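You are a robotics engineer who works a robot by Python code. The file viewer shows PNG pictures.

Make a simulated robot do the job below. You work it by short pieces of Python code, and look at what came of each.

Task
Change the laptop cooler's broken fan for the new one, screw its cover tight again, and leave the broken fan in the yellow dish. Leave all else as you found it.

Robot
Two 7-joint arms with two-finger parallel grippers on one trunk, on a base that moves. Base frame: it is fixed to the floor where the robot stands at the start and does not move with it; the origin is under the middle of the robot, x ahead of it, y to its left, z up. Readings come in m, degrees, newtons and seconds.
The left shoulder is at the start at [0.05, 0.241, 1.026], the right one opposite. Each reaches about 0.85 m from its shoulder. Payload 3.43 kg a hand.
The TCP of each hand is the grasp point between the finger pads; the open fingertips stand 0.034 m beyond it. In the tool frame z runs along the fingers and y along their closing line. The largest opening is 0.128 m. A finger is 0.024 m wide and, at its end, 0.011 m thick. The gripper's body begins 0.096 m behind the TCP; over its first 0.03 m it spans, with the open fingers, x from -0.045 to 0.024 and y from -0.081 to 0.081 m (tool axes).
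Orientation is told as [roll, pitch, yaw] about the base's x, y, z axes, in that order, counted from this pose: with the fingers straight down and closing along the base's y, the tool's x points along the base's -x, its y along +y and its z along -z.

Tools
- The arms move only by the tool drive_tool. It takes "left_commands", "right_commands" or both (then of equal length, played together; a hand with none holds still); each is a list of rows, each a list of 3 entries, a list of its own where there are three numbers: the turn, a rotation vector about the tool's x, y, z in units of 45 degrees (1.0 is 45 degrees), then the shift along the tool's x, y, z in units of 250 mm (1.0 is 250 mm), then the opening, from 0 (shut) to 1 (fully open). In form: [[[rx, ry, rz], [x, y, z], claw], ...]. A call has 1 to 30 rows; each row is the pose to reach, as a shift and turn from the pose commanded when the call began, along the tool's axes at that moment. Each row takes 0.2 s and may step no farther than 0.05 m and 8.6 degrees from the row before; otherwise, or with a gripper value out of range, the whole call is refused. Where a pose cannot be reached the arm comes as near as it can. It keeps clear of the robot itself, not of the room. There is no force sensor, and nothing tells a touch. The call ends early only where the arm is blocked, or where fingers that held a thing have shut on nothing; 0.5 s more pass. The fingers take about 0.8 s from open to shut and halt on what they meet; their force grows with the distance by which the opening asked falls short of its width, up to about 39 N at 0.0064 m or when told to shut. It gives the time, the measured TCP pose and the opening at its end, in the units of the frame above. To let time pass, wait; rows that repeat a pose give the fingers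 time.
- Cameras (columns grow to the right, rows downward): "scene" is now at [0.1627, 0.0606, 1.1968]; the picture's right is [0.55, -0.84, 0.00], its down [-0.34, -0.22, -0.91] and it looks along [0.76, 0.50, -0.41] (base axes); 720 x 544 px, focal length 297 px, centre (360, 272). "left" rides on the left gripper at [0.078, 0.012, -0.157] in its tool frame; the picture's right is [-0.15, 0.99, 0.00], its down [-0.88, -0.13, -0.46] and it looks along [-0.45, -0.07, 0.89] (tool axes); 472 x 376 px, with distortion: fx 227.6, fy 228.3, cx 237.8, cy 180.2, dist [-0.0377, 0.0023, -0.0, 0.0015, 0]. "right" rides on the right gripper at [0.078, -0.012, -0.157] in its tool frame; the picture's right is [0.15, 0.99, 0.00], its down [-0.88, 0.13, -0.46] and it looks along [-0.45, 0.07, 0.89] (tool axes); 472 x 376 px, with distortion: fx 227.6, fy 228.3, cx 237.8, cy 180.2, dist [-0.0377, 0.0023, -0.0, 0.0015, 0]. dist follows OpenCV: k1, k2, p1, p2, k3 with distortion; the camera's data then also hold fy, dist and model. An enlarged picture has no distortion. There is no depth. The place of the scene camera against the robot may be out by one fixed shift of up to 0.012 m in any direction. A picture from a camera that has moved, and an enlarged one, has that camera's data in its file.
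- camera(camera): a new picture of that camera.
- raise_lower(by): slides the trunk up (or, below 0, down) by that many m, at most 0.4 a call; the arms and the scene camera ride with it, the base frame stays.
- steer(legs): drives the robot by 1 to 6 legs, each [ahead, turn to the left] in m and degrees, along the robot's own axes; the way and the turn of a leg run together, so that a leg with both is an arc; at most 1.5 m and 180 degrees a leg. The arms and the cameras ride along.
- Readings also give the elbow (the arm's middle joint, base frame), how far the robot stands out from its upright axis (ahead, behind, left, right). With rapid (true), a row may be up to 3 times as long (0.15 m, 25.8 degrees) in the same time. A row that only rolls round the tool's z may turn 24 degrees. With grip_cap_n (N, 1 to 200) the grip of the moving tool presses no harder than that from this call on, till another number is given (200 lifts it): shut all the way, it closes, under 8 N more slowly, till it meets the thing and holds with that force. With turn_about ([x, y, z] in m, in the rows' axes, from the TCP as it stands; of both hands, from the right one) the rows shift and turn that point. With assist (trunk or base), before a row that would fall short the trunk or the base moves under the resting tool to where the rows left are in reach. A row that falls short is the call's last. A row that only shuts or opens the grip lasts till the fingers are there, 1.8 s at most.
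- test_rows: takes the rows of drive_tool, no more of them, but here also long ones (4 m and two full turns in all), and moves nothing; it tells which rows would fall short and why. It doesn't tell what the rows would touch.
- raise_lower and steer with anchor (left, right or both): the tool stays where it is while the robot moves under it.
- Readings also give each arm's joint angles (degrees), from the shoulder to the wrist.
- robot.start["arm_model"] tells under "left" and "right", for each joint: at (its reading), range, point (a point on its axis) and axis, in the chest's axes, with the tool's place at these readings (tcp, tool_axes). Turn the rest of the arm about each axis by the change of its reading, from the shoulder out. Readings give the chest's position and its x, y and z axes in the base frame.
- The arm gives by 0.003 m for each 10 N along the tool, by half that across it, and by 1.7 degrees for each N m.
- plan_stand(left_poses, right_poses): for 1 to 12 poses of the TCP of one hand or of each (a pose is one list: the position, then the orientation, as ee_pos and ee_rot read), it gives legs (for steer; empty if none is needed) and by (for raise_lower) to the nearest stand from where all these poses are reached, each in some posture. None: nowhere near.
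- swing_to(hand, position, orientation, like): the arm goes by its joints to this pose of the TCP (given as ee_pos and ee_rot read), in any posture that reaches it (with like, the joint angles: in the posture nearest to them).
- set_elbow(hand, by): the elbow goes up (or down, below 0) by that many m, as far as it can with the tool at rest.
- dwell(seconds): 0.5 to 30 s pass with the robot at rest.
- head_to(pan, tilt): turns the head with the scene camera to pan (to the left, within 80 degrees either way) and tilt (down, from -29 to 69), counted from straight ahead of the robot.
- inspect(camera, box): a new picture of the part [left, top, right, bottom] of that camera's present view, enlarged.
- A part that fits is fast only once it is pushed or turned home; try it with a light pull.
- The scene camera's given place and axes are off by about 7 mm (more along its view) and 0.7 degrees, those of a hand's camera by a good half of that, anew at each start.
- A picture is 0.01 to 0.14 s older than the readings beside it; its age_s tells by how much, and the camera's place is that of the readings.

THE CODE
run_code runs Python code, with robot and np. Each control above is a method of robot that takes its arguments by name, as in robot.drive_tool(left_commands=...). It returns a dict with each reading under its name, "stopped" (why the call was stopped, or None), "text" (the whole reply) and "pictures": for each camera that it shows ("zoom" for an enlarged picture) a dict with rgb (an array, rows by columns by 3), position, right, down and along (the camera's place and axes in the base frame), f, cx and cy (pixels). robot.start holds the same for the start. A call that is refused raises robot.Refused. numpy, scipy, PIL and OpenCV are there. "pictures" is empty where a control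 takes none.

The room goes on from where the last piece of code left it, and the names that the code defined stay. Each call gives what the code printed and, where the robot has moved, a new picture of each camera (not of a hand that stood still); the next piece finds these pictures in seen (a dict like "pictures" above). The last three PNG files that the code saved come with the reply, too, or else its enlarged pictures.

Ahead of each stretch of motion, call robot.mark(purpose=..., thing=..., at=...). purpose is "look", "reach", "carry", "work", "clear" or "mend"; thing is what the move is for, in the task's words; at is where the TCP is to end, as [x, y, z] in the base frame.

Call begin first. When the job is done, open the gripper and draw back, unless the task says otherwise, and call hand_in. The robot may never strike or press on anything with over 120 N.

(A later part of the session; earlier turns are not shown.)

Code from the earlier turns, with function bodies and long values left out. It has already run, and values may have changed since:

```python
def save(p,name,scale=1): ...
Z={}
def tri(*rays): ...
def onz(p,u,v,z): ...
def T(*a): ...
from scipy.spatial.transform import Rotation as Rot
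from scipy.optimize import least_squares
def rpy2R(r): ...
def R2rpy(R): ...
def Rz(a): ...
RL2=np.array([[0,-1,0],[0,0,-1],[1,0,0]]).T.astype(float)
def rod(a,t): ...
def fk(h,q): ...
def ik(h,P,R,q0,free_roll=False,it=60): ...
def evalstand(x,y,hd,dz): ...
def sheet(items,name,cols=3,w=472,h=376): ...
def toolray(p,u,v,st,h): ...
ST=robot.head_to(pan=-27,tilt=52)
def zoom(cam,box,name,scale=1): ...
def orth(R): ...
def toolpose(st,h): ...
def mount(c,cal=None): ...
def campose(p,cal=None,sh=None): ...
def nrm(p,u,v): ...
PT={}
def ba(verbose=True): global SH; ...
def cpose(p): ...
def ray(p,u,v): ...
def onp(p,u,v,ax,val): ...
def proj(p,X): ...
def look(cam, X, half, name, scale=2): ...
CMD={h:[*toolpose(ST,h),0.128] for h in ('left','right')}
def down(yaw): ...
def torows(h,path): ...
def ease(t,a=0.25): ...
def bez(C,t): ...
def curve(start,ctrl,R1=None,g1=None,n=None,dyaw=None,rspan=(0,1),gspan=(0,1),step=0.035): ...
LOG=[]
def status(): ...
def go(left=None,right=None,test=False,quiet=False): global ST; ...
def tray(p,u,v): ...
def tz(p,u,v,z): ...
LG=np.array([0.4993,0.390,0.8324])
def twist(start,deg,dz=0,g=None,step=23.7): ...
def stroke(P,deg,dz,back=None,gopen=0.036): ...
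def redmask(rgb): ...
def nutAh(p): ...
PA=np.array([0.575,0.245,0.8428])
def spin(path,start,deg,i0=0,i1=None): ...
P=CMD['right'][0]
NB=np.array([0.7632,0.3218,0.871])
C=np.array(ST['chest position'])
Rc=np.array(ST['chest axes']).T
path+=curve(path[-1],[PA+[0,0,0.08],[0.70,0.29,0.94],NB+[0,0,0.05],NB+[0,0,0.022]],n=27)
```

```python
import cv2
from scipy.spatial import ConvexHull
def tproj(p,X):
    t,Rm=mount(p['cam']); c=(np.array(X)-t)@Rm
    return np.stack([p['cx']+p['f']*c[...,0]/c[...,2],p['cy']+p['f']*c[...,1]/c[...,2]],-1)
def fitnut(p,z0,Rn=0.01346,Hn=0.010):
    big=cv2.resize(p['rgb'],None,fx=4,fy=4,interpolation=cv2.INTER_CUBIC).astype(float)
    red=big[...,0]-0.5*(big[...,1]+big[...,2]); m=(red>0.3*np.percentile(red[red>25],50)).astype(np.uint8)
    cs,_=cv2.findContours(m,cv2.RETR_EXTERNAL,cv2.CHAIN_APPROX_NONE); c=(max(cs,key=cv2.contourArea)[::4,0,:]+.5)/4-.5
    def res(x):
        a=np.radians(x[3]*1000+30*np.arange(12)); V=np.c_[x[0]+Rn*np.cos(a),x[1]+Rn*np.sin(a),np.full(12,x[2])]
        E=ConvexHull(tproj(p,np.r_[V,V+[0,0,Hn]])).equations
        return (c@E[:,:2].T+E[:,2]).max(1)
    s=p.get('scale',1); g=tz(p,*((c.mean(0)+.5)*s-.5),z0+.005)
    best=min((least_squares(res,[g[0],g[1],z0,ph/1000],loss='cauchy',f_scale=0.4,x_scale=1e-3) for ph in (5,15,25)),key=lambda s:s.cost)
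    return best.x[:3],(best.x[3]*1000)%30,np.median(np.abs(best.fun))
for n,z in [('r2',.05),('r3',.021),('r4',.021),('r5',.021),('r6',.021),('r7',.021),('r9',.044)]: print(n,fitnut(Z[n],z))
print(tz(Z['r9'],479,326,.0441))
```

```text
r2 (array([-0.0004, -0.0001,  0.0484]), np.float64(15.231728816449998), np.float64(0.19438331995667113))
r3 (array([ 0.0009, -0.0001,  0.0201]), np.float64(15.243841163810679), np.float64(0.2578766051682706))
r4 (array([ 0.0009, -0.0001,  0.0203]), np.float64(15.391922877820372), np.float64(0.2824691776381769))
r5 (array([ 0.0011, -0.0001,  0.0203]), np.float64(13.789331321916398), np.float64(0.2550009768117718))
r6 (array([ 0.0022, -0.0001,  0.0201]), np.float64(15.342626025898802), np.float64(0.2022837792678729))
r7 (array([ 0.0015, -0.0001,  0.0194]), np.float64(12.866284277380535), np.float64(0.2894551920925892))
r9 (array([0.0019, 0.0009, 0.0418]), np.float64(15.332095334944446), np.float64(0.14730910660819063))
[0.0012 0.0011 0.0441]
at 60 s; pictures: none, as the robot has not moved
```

```python
NB=np.array([0.7640,0.3232,0.8706])
path=curve(CMD['right'],[NB+[0,0,.012],NB],n=3); path+=[[NB,path[-1][1],0.04],[NB,path[-1][1],0.0]]
go(right=path)
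print(fitnut(zoom('right',[195,140,285,212],'rB0',2),.021)); zoom('right',[170,0,290,96],'rB0g',2)
robot.mark(purpose='work',thing='far thumb nut (unscrew)',at=list(NB+[0,0,.001]))
go(right=twist(CMD['right'],320,.001))
print(fitnut(zoom('right',[195,140,285,212],'rB1',2),.021)); look('scene',PT['nutB'],25,'sB1',1.3);
```

```text
left at [0.4996 0.3895 0.833 ] [-90.02  -0.03  89.83] err mm [ 0.3 -0.5  0.6] deg [ 0.03 -0.02 -0.17] open 0.0024 q [-7.4, 4.6, -24.9, 105.7, 76.2, -25.7, 16.4]
right at [0.7632 0.3238 0.8715] [  0.31  -0.16 -74.78] err mm [-0.8  0.6  0.9] deg [-0.07 -0.34  0.22] open 0.0247 q [99.5, 38.8, -110.5, 70.3, 101.7, -79.0, 153.8]
t 61.4 chest [0.1699, 0.0777, 1.1255] stopped None
(array([-0.0018, -0.0001,  0.0205]), np.float64(15.483963743830733), np.float64(0.32875002063800984))
left at [0.4999 0.3901 0.8342] [-90.11  -0.06  89.82] err mm [0.6 0.1 1.8] deg [ 0.06 -0.11 -0.18] open 0.0024 q [-7.3, 4.5, -24.9, 105.9, 75.7, -25.8, 16.9]
right at [0.7649 0.3238 0.8732] [   0.04    0.41 -115.01] err mm [0.9 0.6 1.6] deg [ 0.36 -0.21 -0.01] open 0.0242 q [94.1, 40.3, -100.3, 70.1, 95.4, -83.5, -165.7]
t 64.8 chest [0.1696, 0.0784, 1.1254] stopped None
(array([-0.0022, -0.0001,  0.0205]), np.float64(20.666761921899294), np.float64(0.45157059785599074))
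at 65 s; pictures: scene, right, rB0g.png, rB1.png, sB1.png
```

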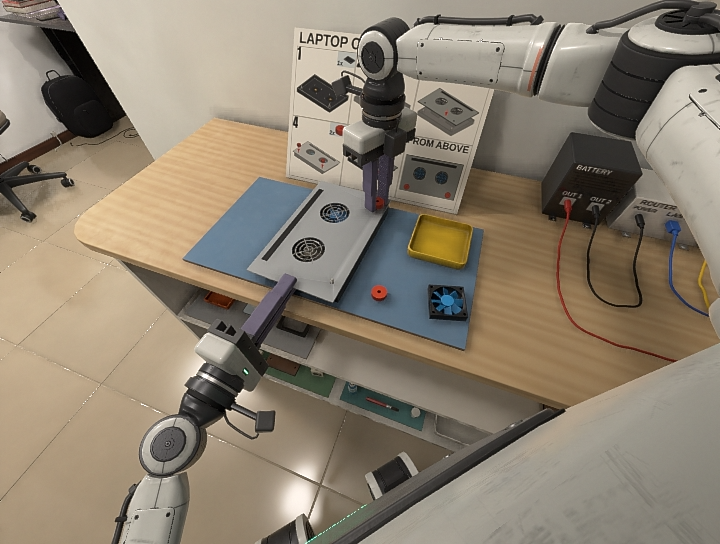

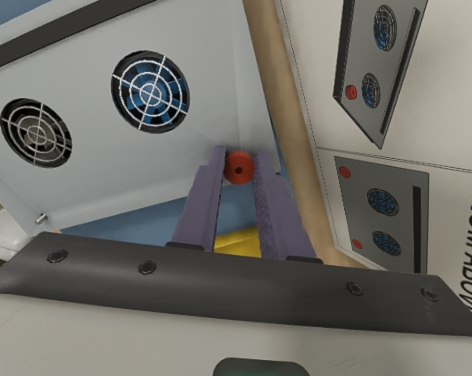

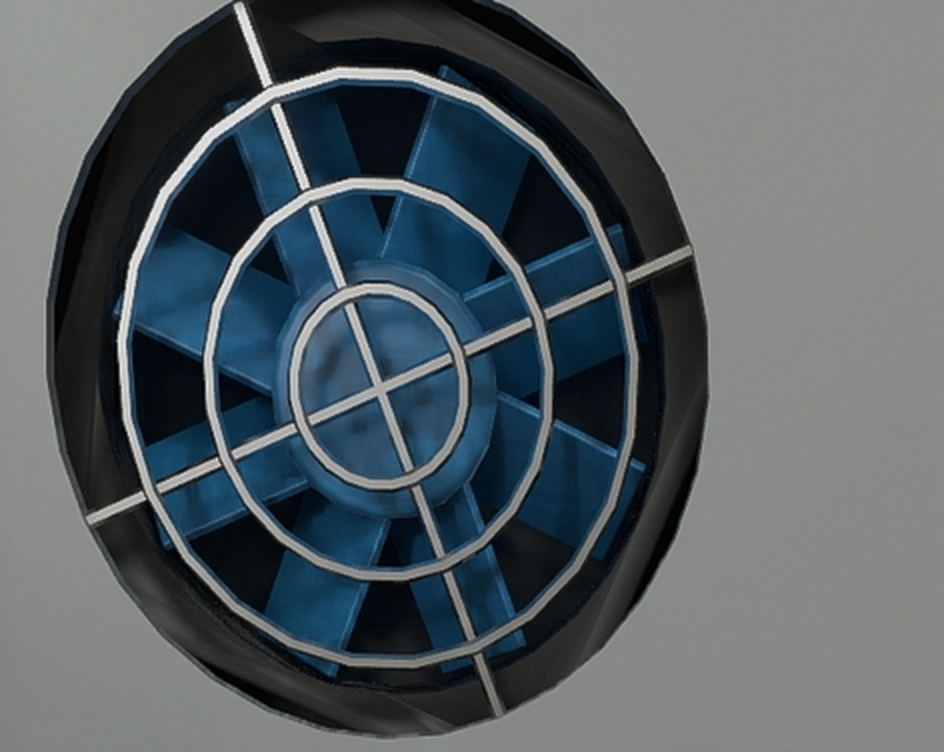

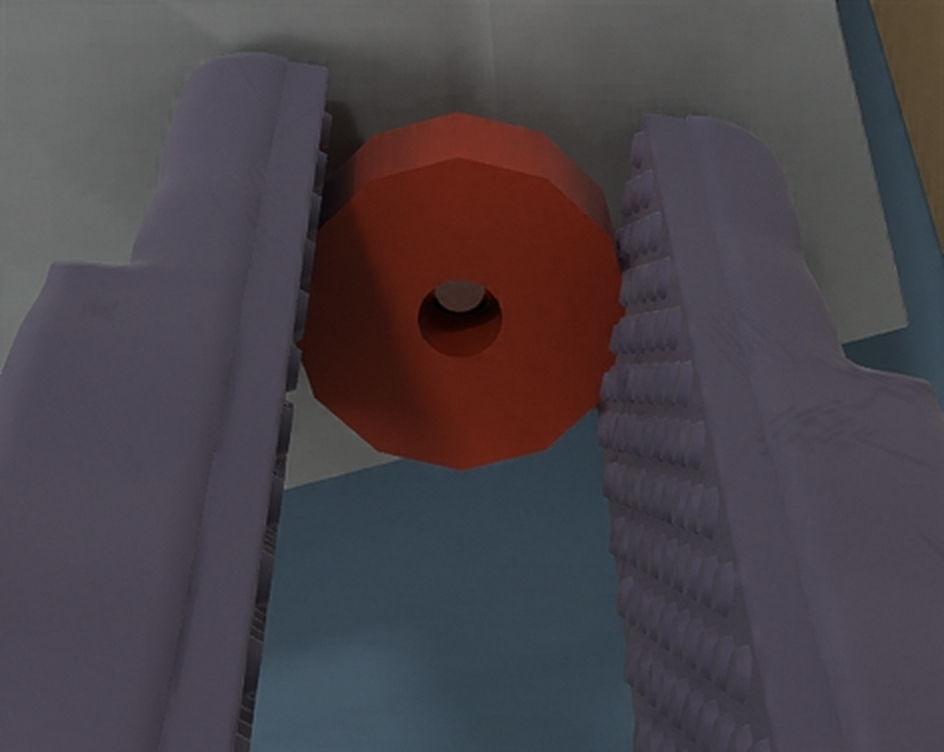

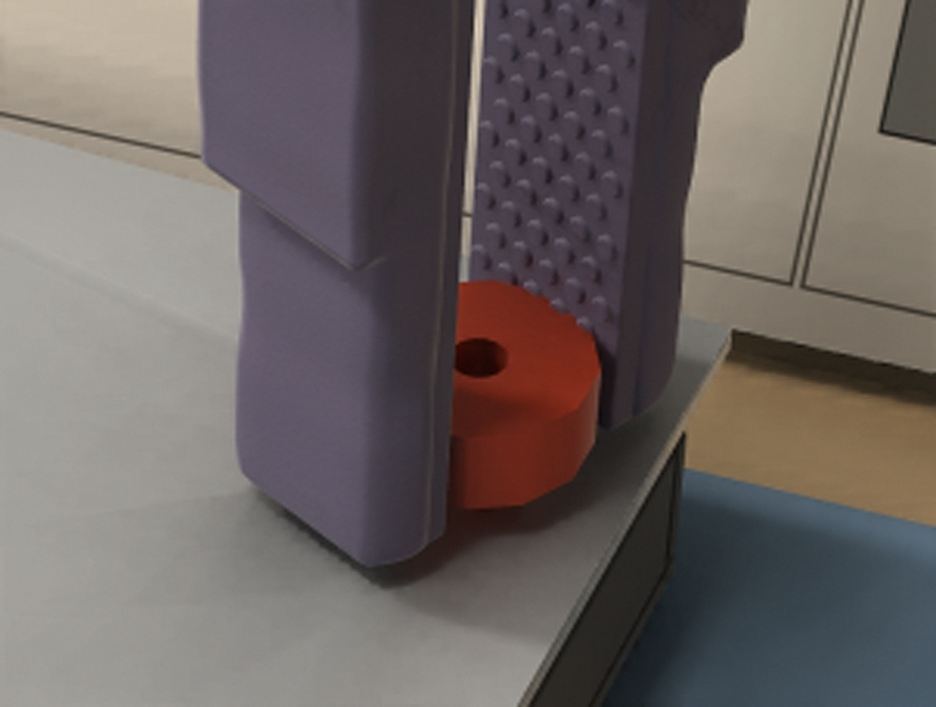

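```python
def bias(h):
    e=np.array([toolpose(st,h)[0]-c[h][0] for c,st in LOG]); return e.mean(0),e.std(0)
print(bias('right'),bias('left'))
def nutworld(name='tmp',z=.021):
    x,ph,e=fitnut(zoom('right',[195,140,285,212],name,2),z); x=x+[-0.0005,0.0001,0.0012]
    P,R=toolpose(ST,'right'); return P+R@x,x,ph
def windback(P,back,gopen=0.037):
    P0,R,_=CMD['right']
    path=[[P0,R,gopen]]; path+=twist(path[-1],back,P[2]-P0[2]); n=len(path)
    for i,q in enumerate(path): q[0]=q[0]+np.r_[(P-P0)[:2],0]*i/(n-1)
    return go(right=path,quiet=True)
def gripturn(deg,dz,xoff=0,dph=0,quiet=False):
    # shut, then turn about the nut's own axis (xoff: where it sits along the tool's x)
    P0,R,g=CMD['right']; R1=Rz(dph)@R; c=P0+R@[xoff,0,0]
    path=([[P0,R1,g]] if dph else [])+[[P0,R1,0.0]]
    tw=twist(path[-1],deg,dz)
    for q in tw: q[0]=q[0]-P0+c-q[1]@[xoff,0,0]
    return go(right=path+tw,quiet=quiet)
w,x,ph=nutworld(); print(w,x,ph)
back=-333
for k in (1,2,3):
    tgt=np.r_[(w-bias('right')[0])[:2],NB[2]+0.0009*k]
    robot.mark(purpose='work',thing='far thumb nut (unscrew)',at=list(tgt))
    if windback(tgt,back): break
    w,x,ph=nutworld(); print('open',w,x,ph,ST['right_joint angles'][6])
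    if np.hypot(x[0],x[1])>0.0022: print('off centre'); break
    if gripturn(330,0.001,x[0],quiet=True): break
    w,x,ph=nutworld('rB%d'%(k+1)); print('turned',w,x,ph,ST['right_opening'],ST['right_joint angles'][6]); back=-330
status(); look('scene',PT['nutB'],25,'sB4',1.3);
```

```text
(array([0.0002, 0.0003, 0.0004]), array([0.0009, 0.0007, 0.0006])) (array([0.0008, 0.0006, 0.0011]), array([0.0005, 0.0007, 0.0004]))
[0.7638 0.3214 0.8515] [-0.0027  0.      0.0217] 20.599162722779937
open [0.7637 0.3218 0.8515] [0.0005 0.0014 0.0207] 17.410260276949227 167.0
turned [0.7637 0.3214 0.8518] [0.0008 0.0001 0.0213] 17.428012080458902 0.0258 -162.5
open [0.7645 0.3229 0.8511] [ 0.0005 -0.0002  0.0208] 17.091127172537043 166.6
turned [0.7645 0.3235 0.8519] [0.0005 0.     0.0212] 17.06364109634831 0.0248 -162.6
open [0.7639 0.3226 0.8531] [-0.0007  0.0006  0.0201] 16.580862664517277 166.8
turned [0.7648 0.3224 0.8529] [-0.0005  0.      0.0209] 20.20797016409811 0.0242 -162.9
left at [0.5013 0.39   0.8333] [-90.13   0.05  89.93] err mm [2.  0.  0.9] deg [-0.05 -0.13 -0.07] open 0.0024 q [-7.3, 4.6, -25.1, 106.0, 75.4, -25.5, 17.3]
right at [0.765  0.3228 0.8738] [   0.09    0.18 -117.68] err mm [ 0.3 -0.2 -0.5] deg [ 0.11 -0.16  0.32] open 0.0242 q [94.6, 40.4, -100.8, 70.5, 95.8, -83.7, -162.9]
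t 89.2 chest [0.1716, 0.0787, 1.1237] stopped None
at 89 s; pictures: scene, tmp.png, rB4.png, sB4.png
```

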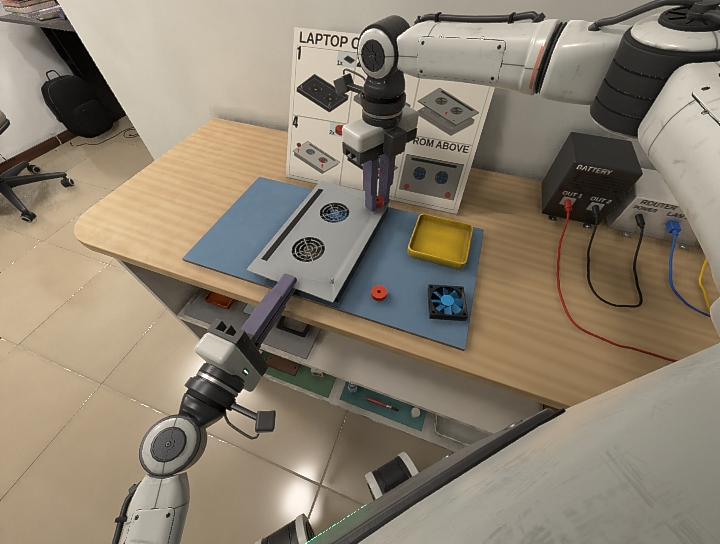

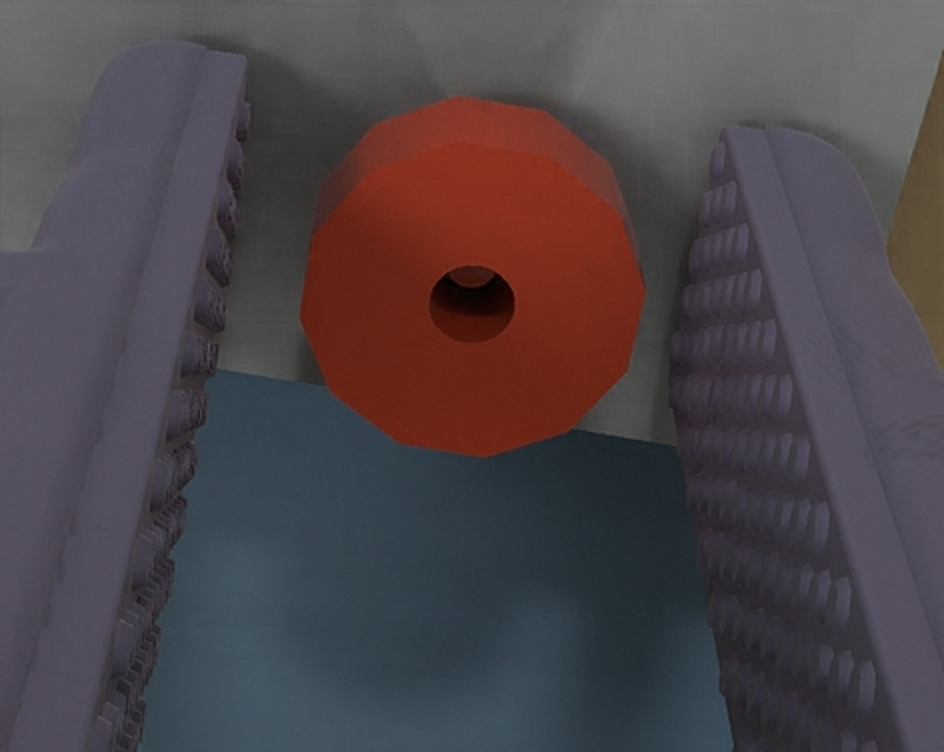

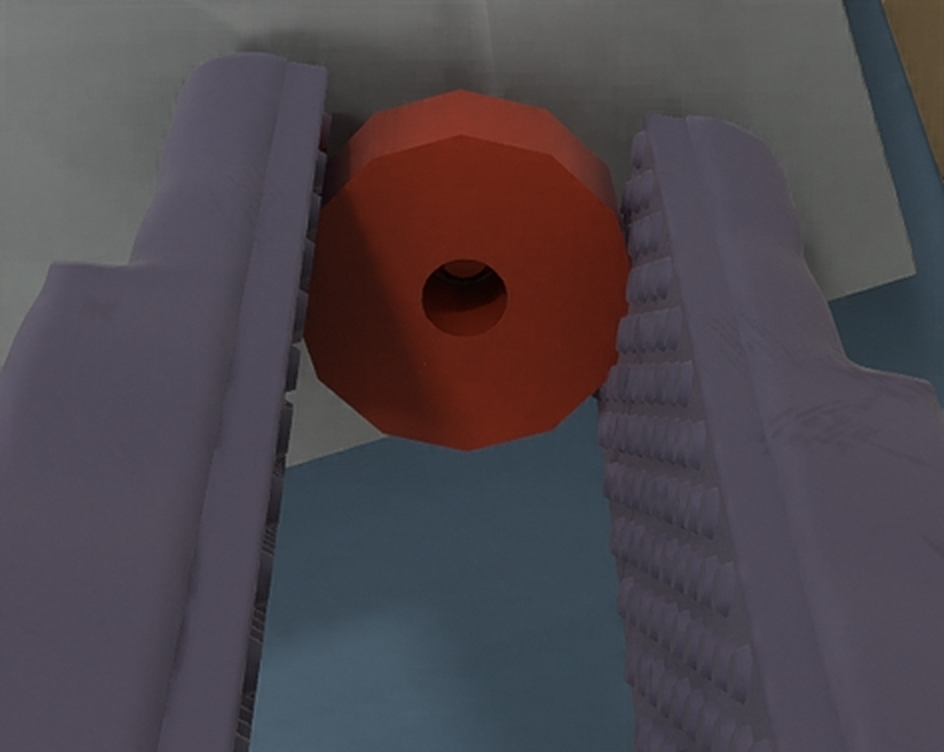

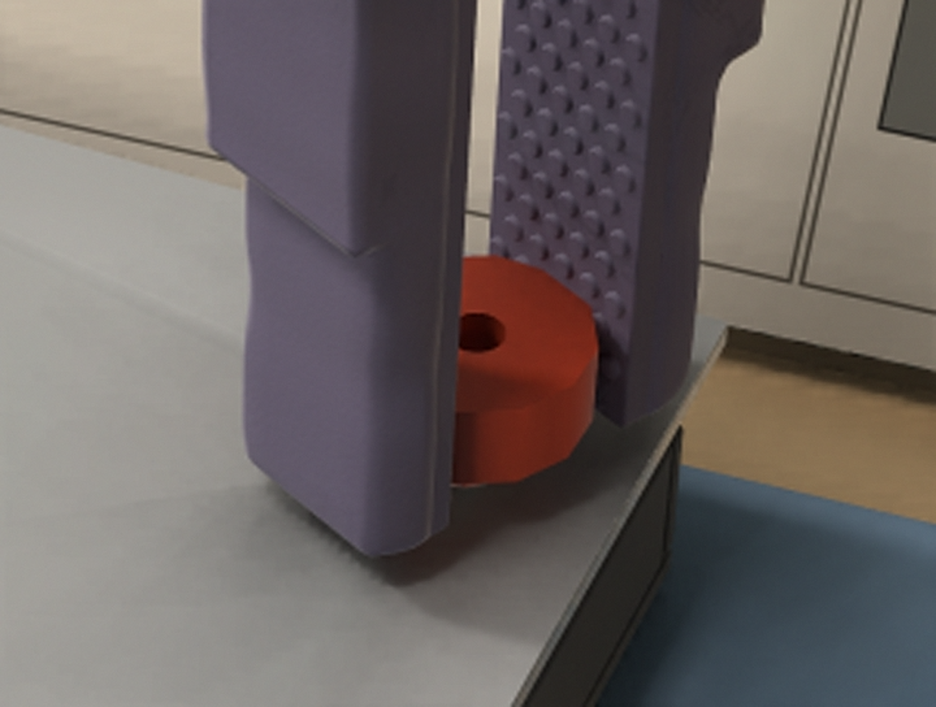

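```python
tgt=np.array([0.7641,0.3223,NB[2]+0.0036])
robot.mark(purpose='work',thing='far thumb nut (unscrew)',at=list(tgt+[0,0,.003]))
windback(tgt,-331)
w,x,ph=nutworld(); print('open',w,x,ph,ST['right_joint angles'][6])
gripturn(335,0.0026,x[0])
w,x,ph=nutworld('rB5'); print('turned',w,x,ph)
look('scene',PT['nutB'],25,'sB5',1.3);
```

```text
open [0.7645 0.3229 0.8527] [0.0001 0.0006 0.0199] 18.98406793615763 167.8
left at [0.5001 0.3911 0.8331] [-90.1    0.03  89.92] err mm [0.8 1.1 0.7] deg [-0.03 -0.1  -0.08] open 0.0024 q [-7.3, 4.8, -25.2, 105.6, 76.3, -25.2, 16.4]
right at [0.764  0.3233 0.8775] [   0.19    0.06 -113.94] err mm [-0.1  1.   0.7] deg [-0.03 -0.2   0.06] open 0.0255 q [93.2, 40.6, -98.1, 70.6, 94.1, -85.1, -166.4]
t 97.4 chest [0.1702, 0.08, 1.1261] stopped None
turned [0.7641 0.323  0.8572] [-0.0002  0.0001  0.0203] 19.58999023093695
at 97 s; pictures: scene, right, tmp.png, rB5.png, sB5.png
```

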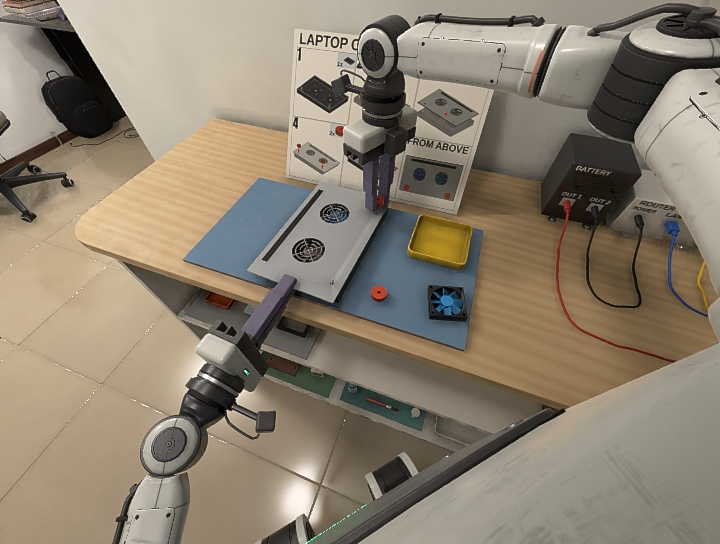

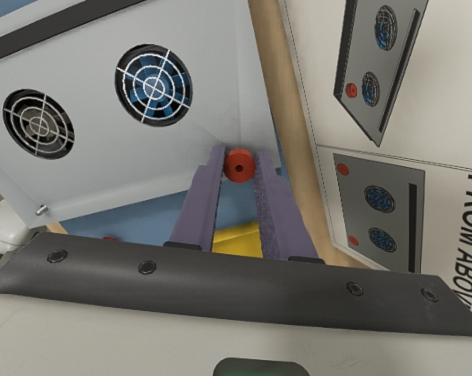

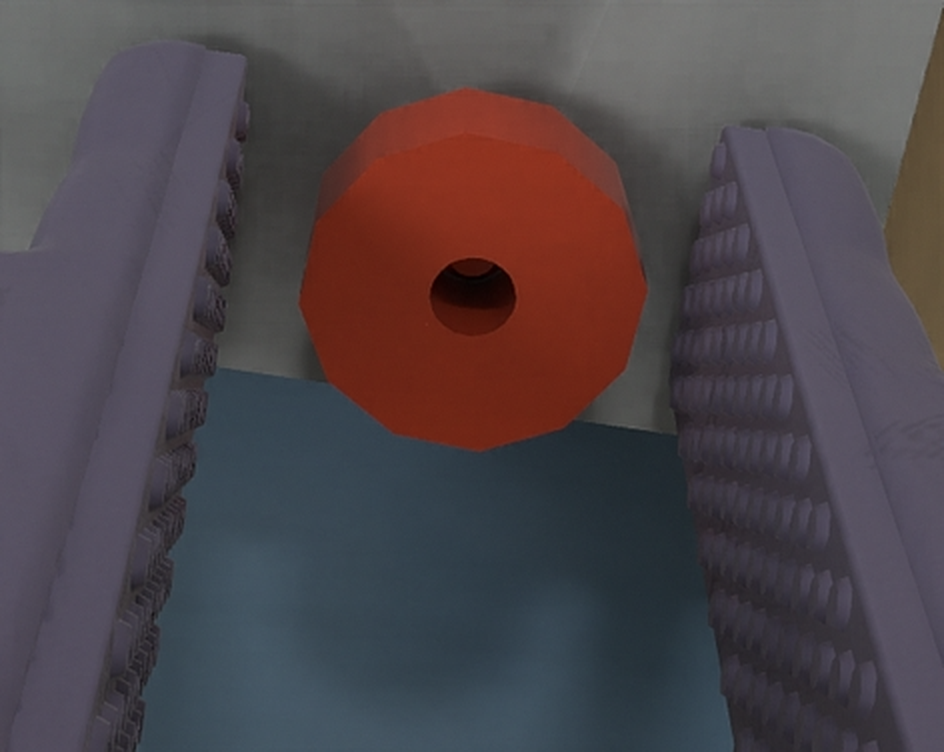

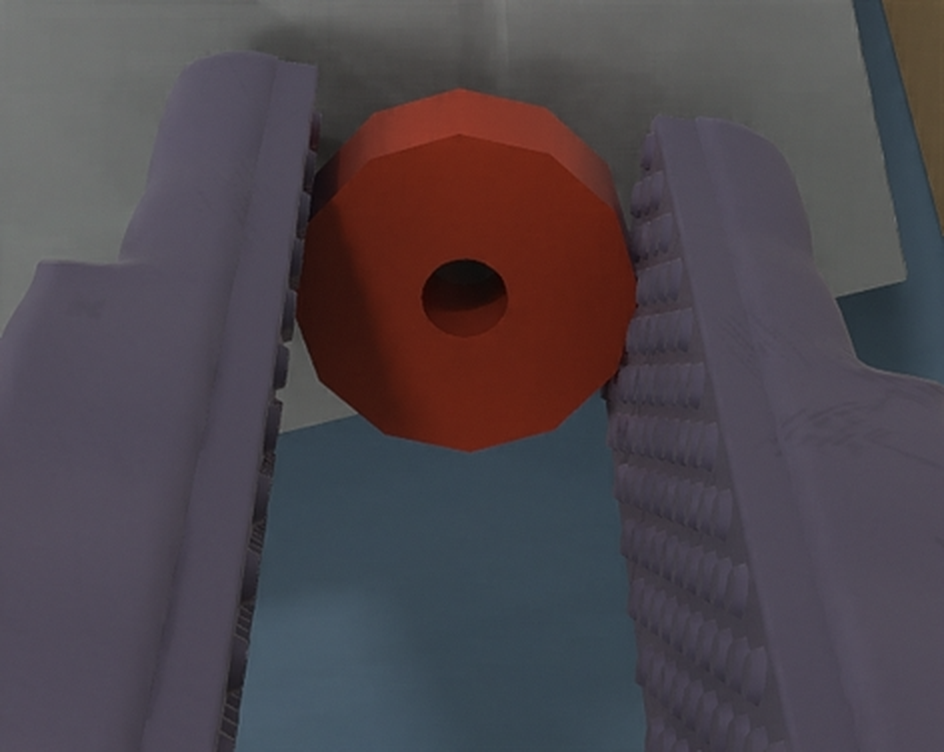

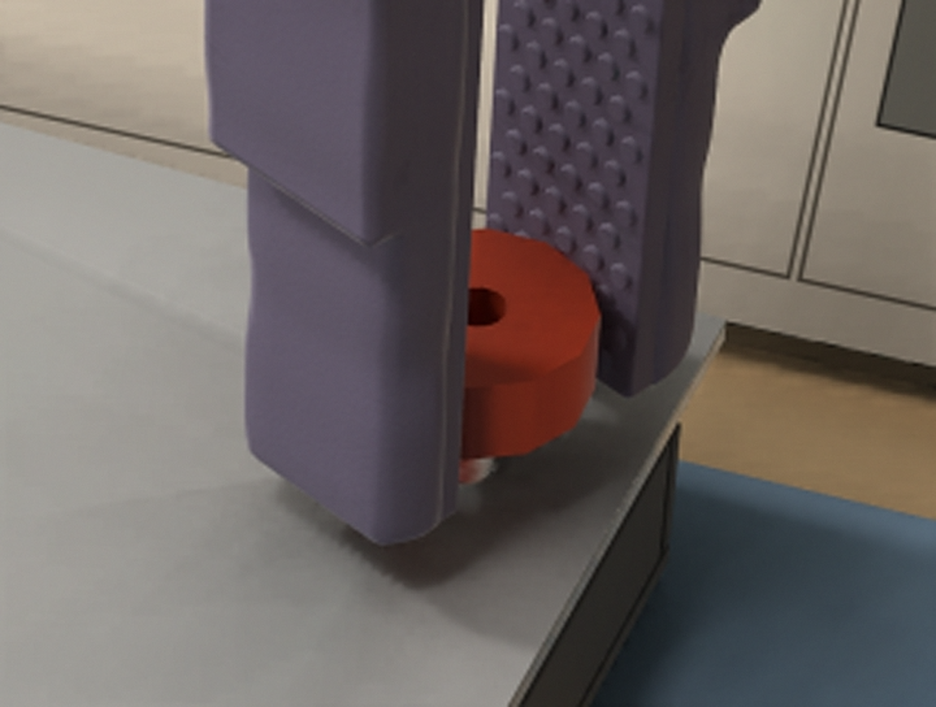

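```python
PB=np.array([0.640,0.250,0.8424])
P=CMD['right'][0]
path=curve(CMD['right'],[P+[0,0,0.010]],n=2)
path+=curve(path[-1],[P+[0,0,0.035],PB+[0,0,0.08],PB+[0,0,0.004]],n=9)
path+=curve(path[-1],[PB],n=2)
spin(path,CMD['right'],-60,2,10)
robot.mark(purpose='carry',thing='far thumb nut',at=list(PB))
go(right=path)
print(nutworld())
zoom('scene',[235,175,405,305],'s10',2); zoom('left',[130,50,330,245],'l10',2);zoom('left',[180,55,259,118],'l10n',2);
```

```text
left at [0.5002 0.3909 0.8331] [-90.07   0.04  89.88] err mm [0.9 0.9 0.7] deg [-0.04 -0.07 -0.12] open 0.0024 q [-7.2, 4.8, -25.2, 105.7, 76.0, -25.3, 16.8]
right at [0.6401 0.2495 0.8424] [   0.01    0.12 -173.72] err mm [ 0.1 -0.5  0. ] deg [ 0.01 -0.12  0.28] open 0.0255 q [93.7, 54.1, -103.3, 109.4, 88.5, -79.6, -81.1]
t 100.4 chest [0.17, 0.0796, 1.125] stopped None
(array([0.6397, 0.2494, 0.8218]), array([-0.0005,  0.0001,  0.0207]), np.float64(19.689085336565032))
at 100 s; pictures: scene, right, s10.png, l10.png, l10n.png
```

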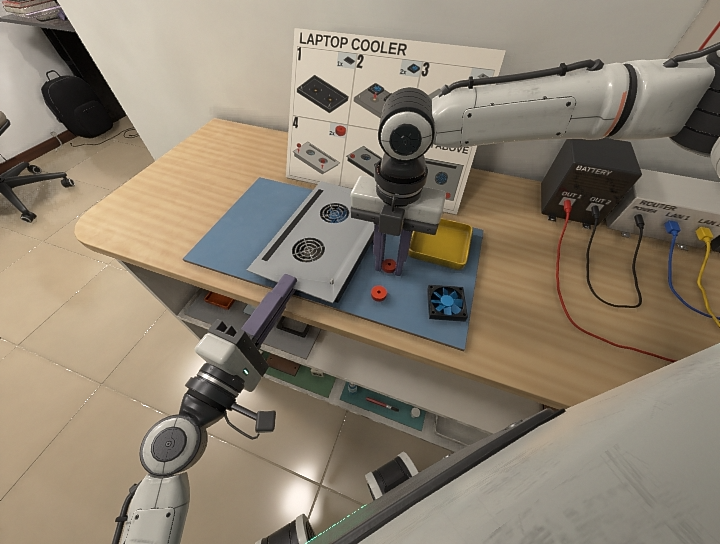

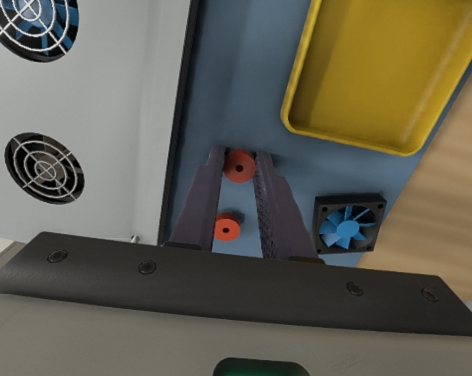

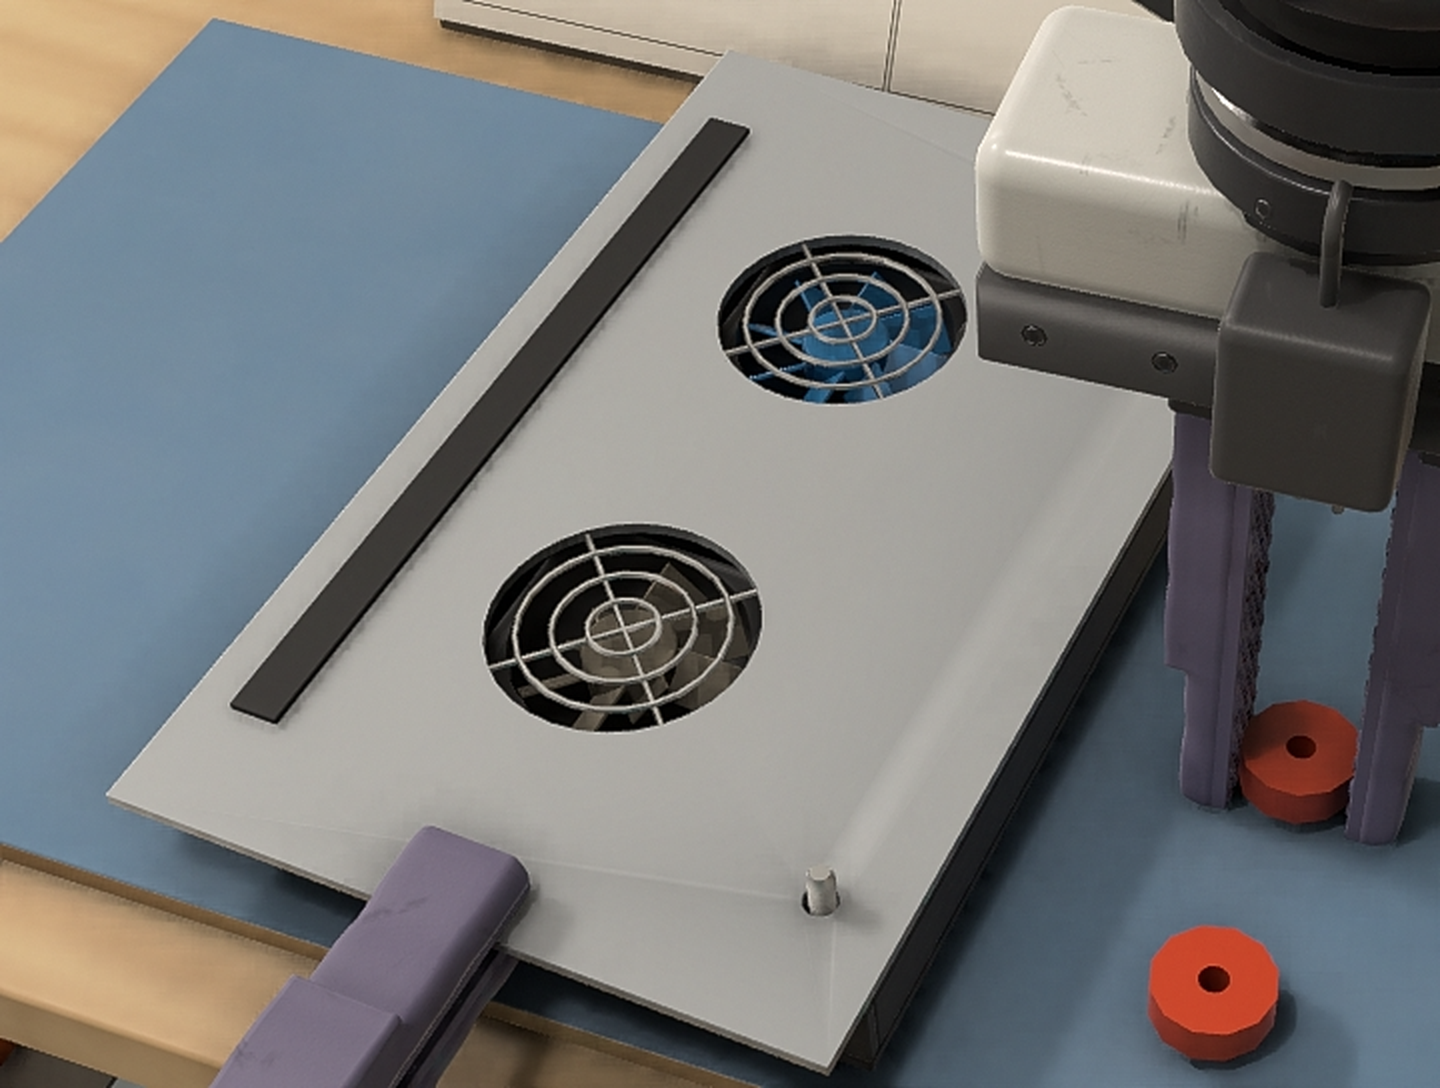

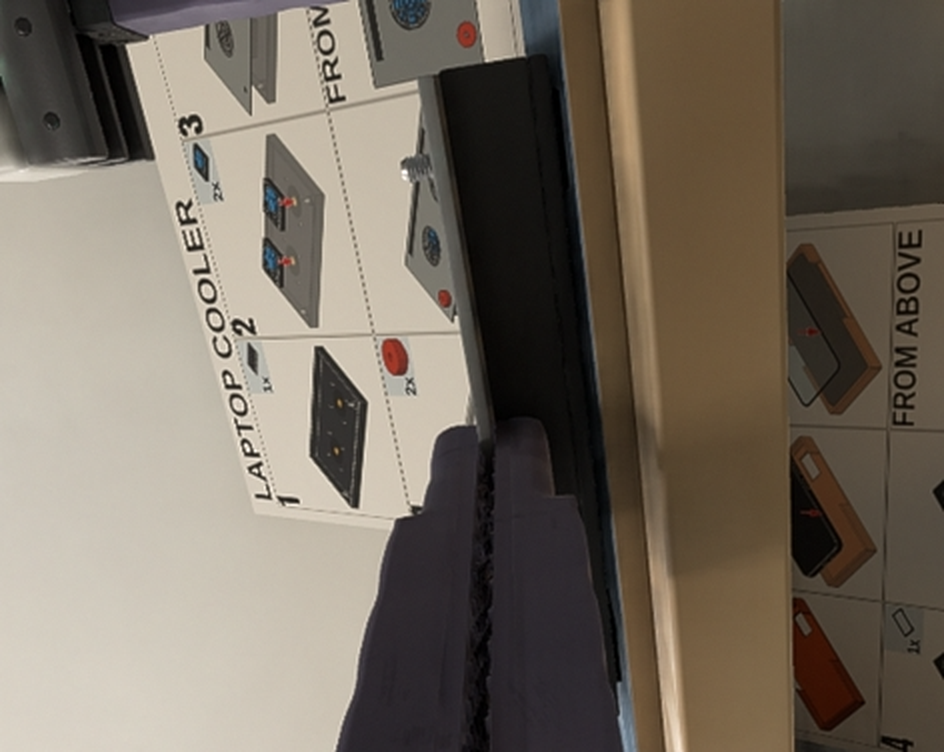

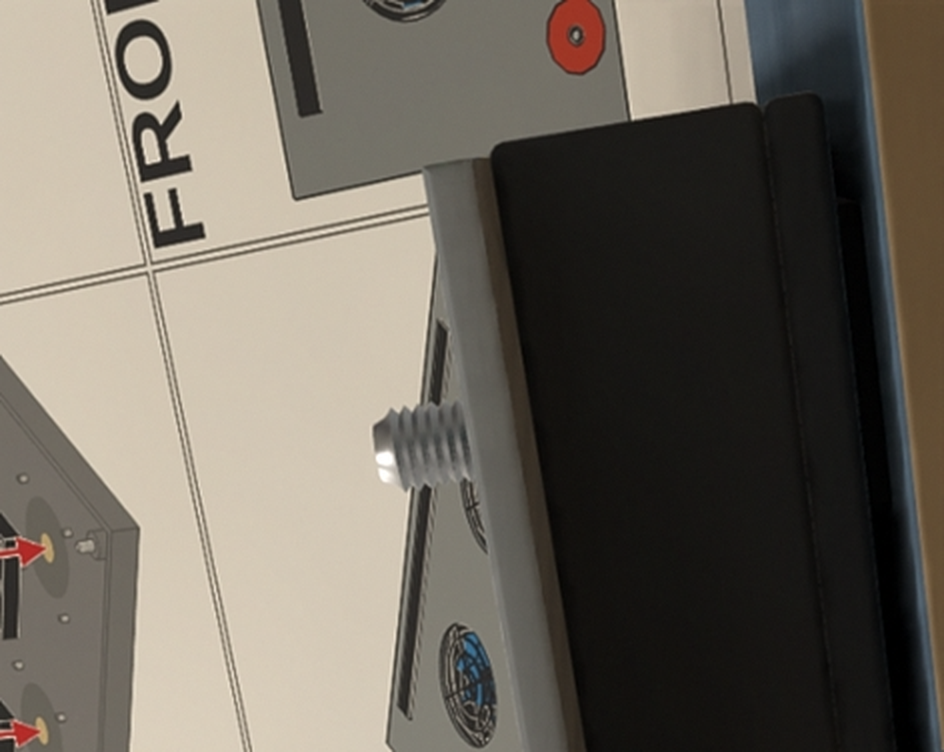

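```python
zoom('right',[270,0,472,170],'r10dish',2)
def coverpose(d,pitch=0,yaw=0,roll=0):
    piv=LG+[0.027,0,0]; Q=Rot.from_euler('xyz',[roll,-pitch,yaw],degrees=True).as_matrix()
    return [piv+np.array(d)+Q@(LG-piv),Q@RL2,0.0]
robot.mark(purpose='clear',thing='far thumb nut',at=list(PB+[0,0,0.02]))
path=[[PB,CMD['right'][1],0.042]]; path+=curve(path[-1],[PB+[0,0,0.02]],n=2)
go(right=path,quiet=True)
pr=curve(CMD['right'],[PB+[0,0,0.07],[0.635,0.28,0.93]],down(180),0.08,n=8)
pl=[coverpose([0,-0.0006*min(1,i/2),0.02*ease(i/8)],1.0*min(1,i/4)) for i in range(1,9)]
robot.mark(purpose='carry',thing='cover',at=list(pl[-1][0]))
go(pl,pr)
zoom('scene',[235,175,405,305],'s11',2); zoom('left',[180,50,330,245],'l11',2.5);zoom('left',[200,55,279,118],'l11n',2);
```

```text
left at [0.4996 0.3894 0.8515] [-90.98  -0.04  90.03] err mm [ 0.3 -0.  -0.5] deg [0.04 0.02 0.03] open 0.0024 q [-7.3, 4.7, -25.4, 108.5, 72.1, -25.5, 21.3]
right at [0.6337 0.2809 0.9303] [  -0.08    0.11 -179.72] err mm [-1.3  0.9  0.3] deg [ 0.08 -0.11  0.28] open 0.0784 q [102.0, 48.7, -97.9, 104.7, 97.8, -89.1, -74.9]
t 104.5 chest [0.1703, 0.0797, 1.1249] stopped None
at 105 s; pictures: scene, right, left, s11.png, l11.png, l11n.png
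```

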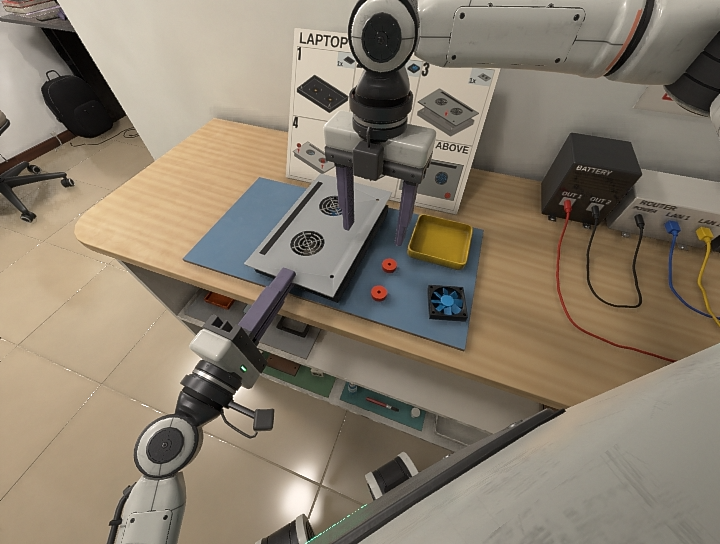

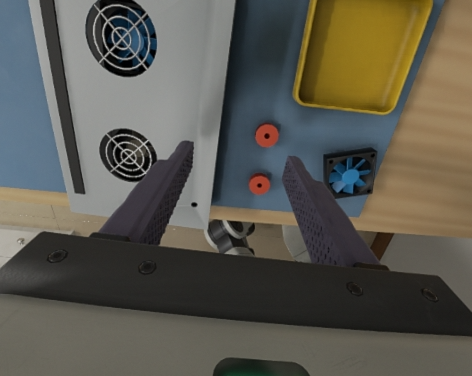

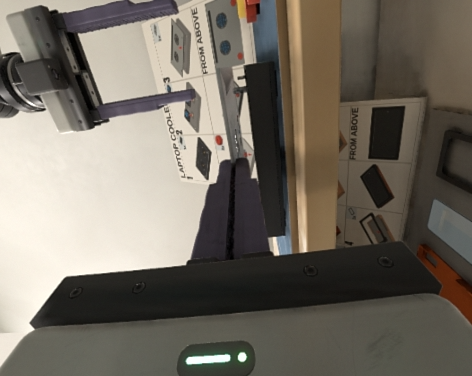

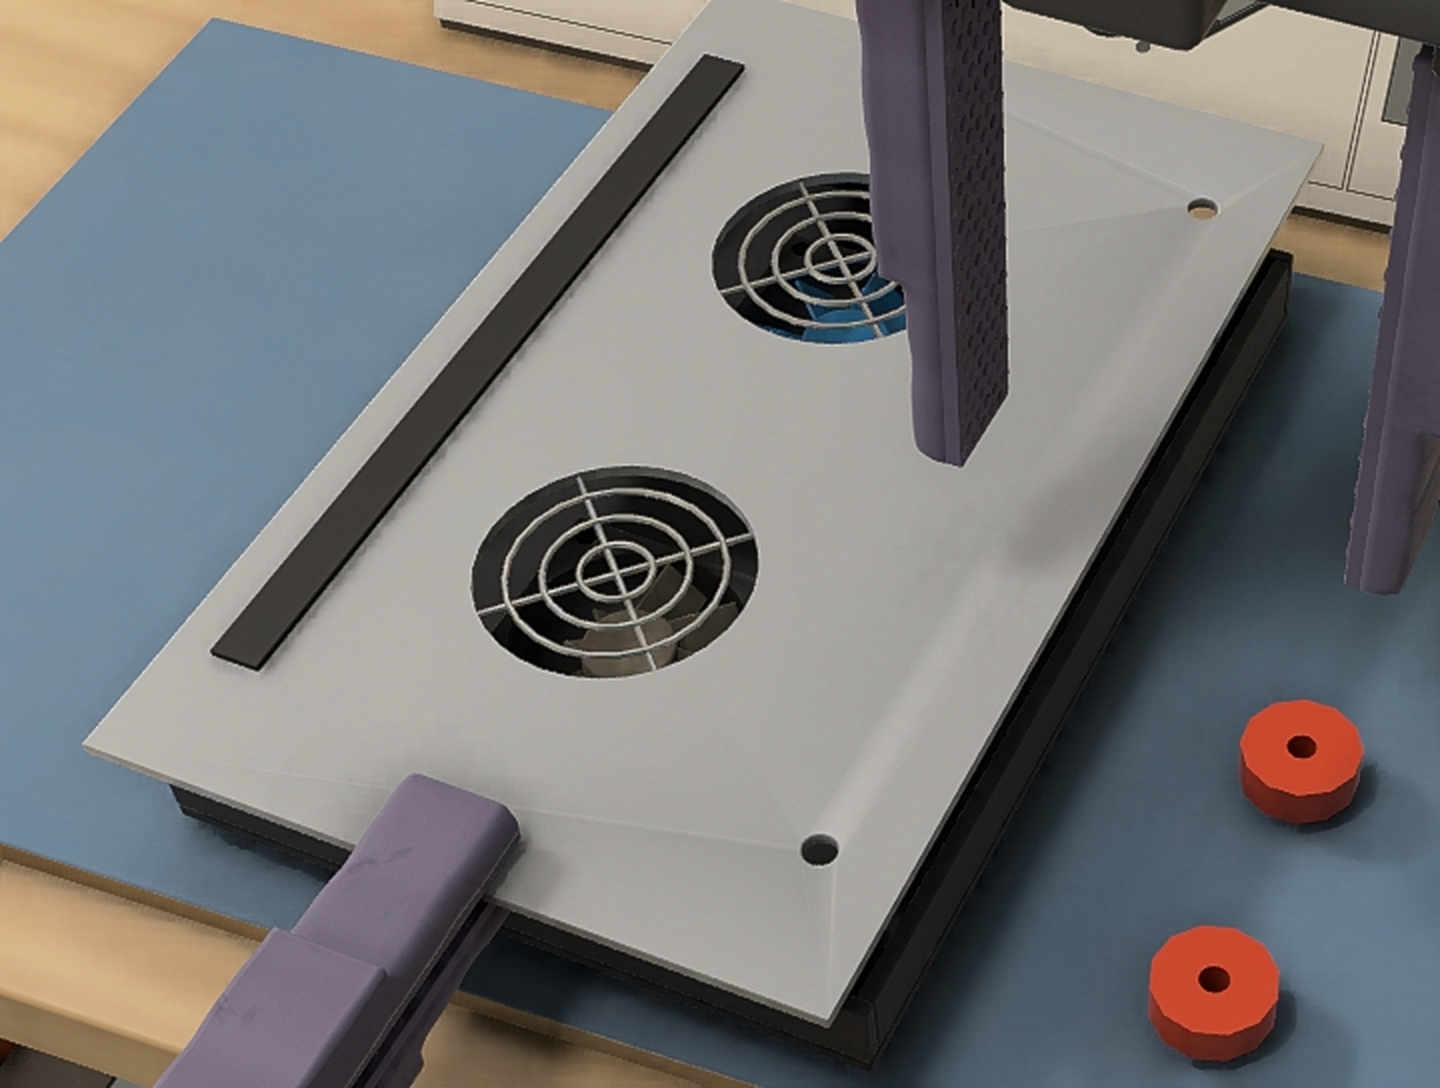

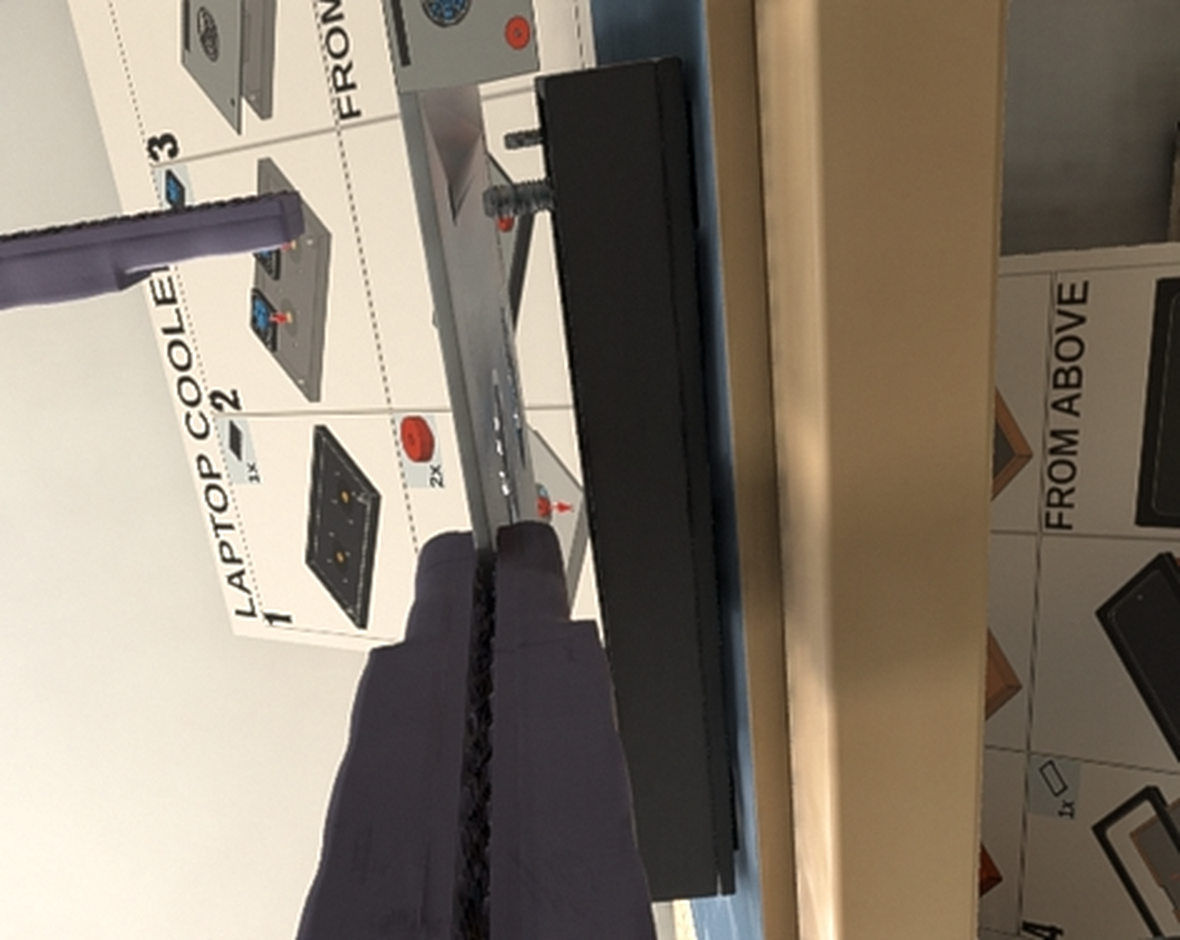

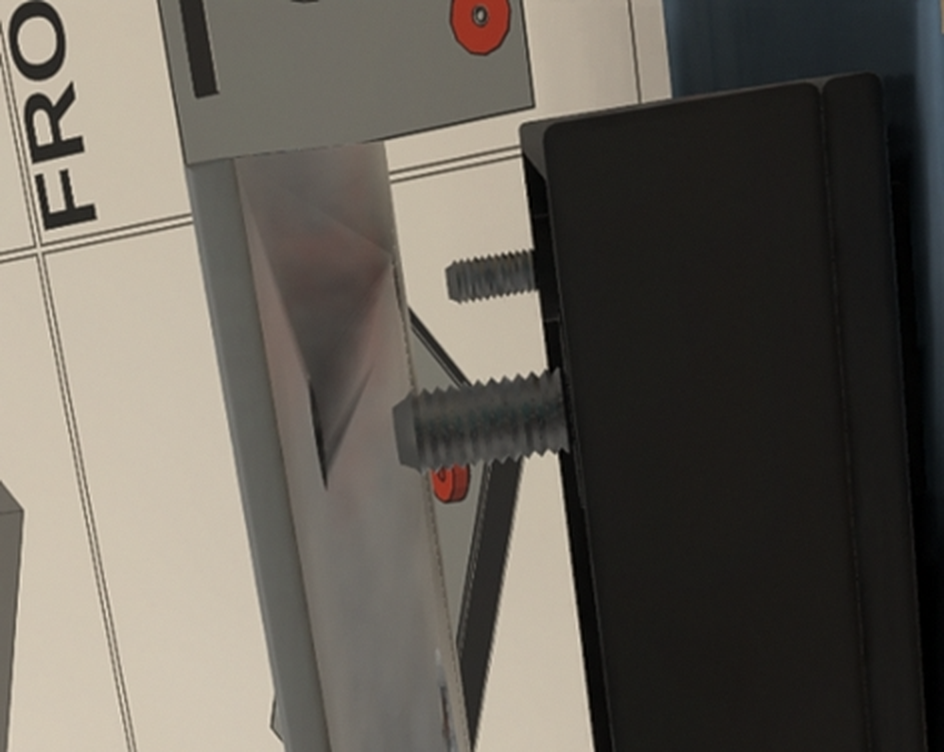

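```python
zoom('scene',[355,178,401,213],'s11B',1.3); zoom('scene',[308,260,354,295],'s11A',1.3); zoom('right',[0,0,300,240],'r11',3)
aside=coverpose([0,0.175,0.028],1.0)
pl=curve(CMD['left'],[CMD['left'][0]+[0,0.02,0.008],aside[0]],n=11)
FH=np.array([0.6038,0.3972,0.885])
pr=curve(CMD['right'],[[0.604,0.39,0.94],FH+[0,0,0.05],FH],n=14)
go(pl,pr,test=True)
robot.mark(purpose='reach',thing='broken fan (the left hand holds the cover aside)',at=list(FH))
go(pl,pr)
zoom('right',[160,90,320,218],'r12',2.5); zoom('scene',[235,175,405,305],'s12',2); zoom('right',[60,0,420,260],'r12w',3);
```

```text
14 every row is in reach
left at [0.4984 0.5646 0.8601] [-90.99   0.03  90.02] err mm [-0.9 -0.4  0.2] deg [-0.03  0.01  0.02] open 0.0024 q [12.8, 11.8, -12.8, 88.2, 95.4, -38.2, 12.0]
right at [0.6049 0.3976 0.8847] [  -0.11    0.06 -179.72] err mm [ 1.1  0.4 -0.3] deg [ 0.11 -0.06  0.28] open 0.0784 q [96.0, 26.4, -99.9, 82.3, 96.2, -83.5, -75.2]
t 107.6 chest [0.1703, 0.0798, 1.1252] stopped None
at 108 s; pictures: scene, right, left, r12.png, s12.png, r12w.png
```

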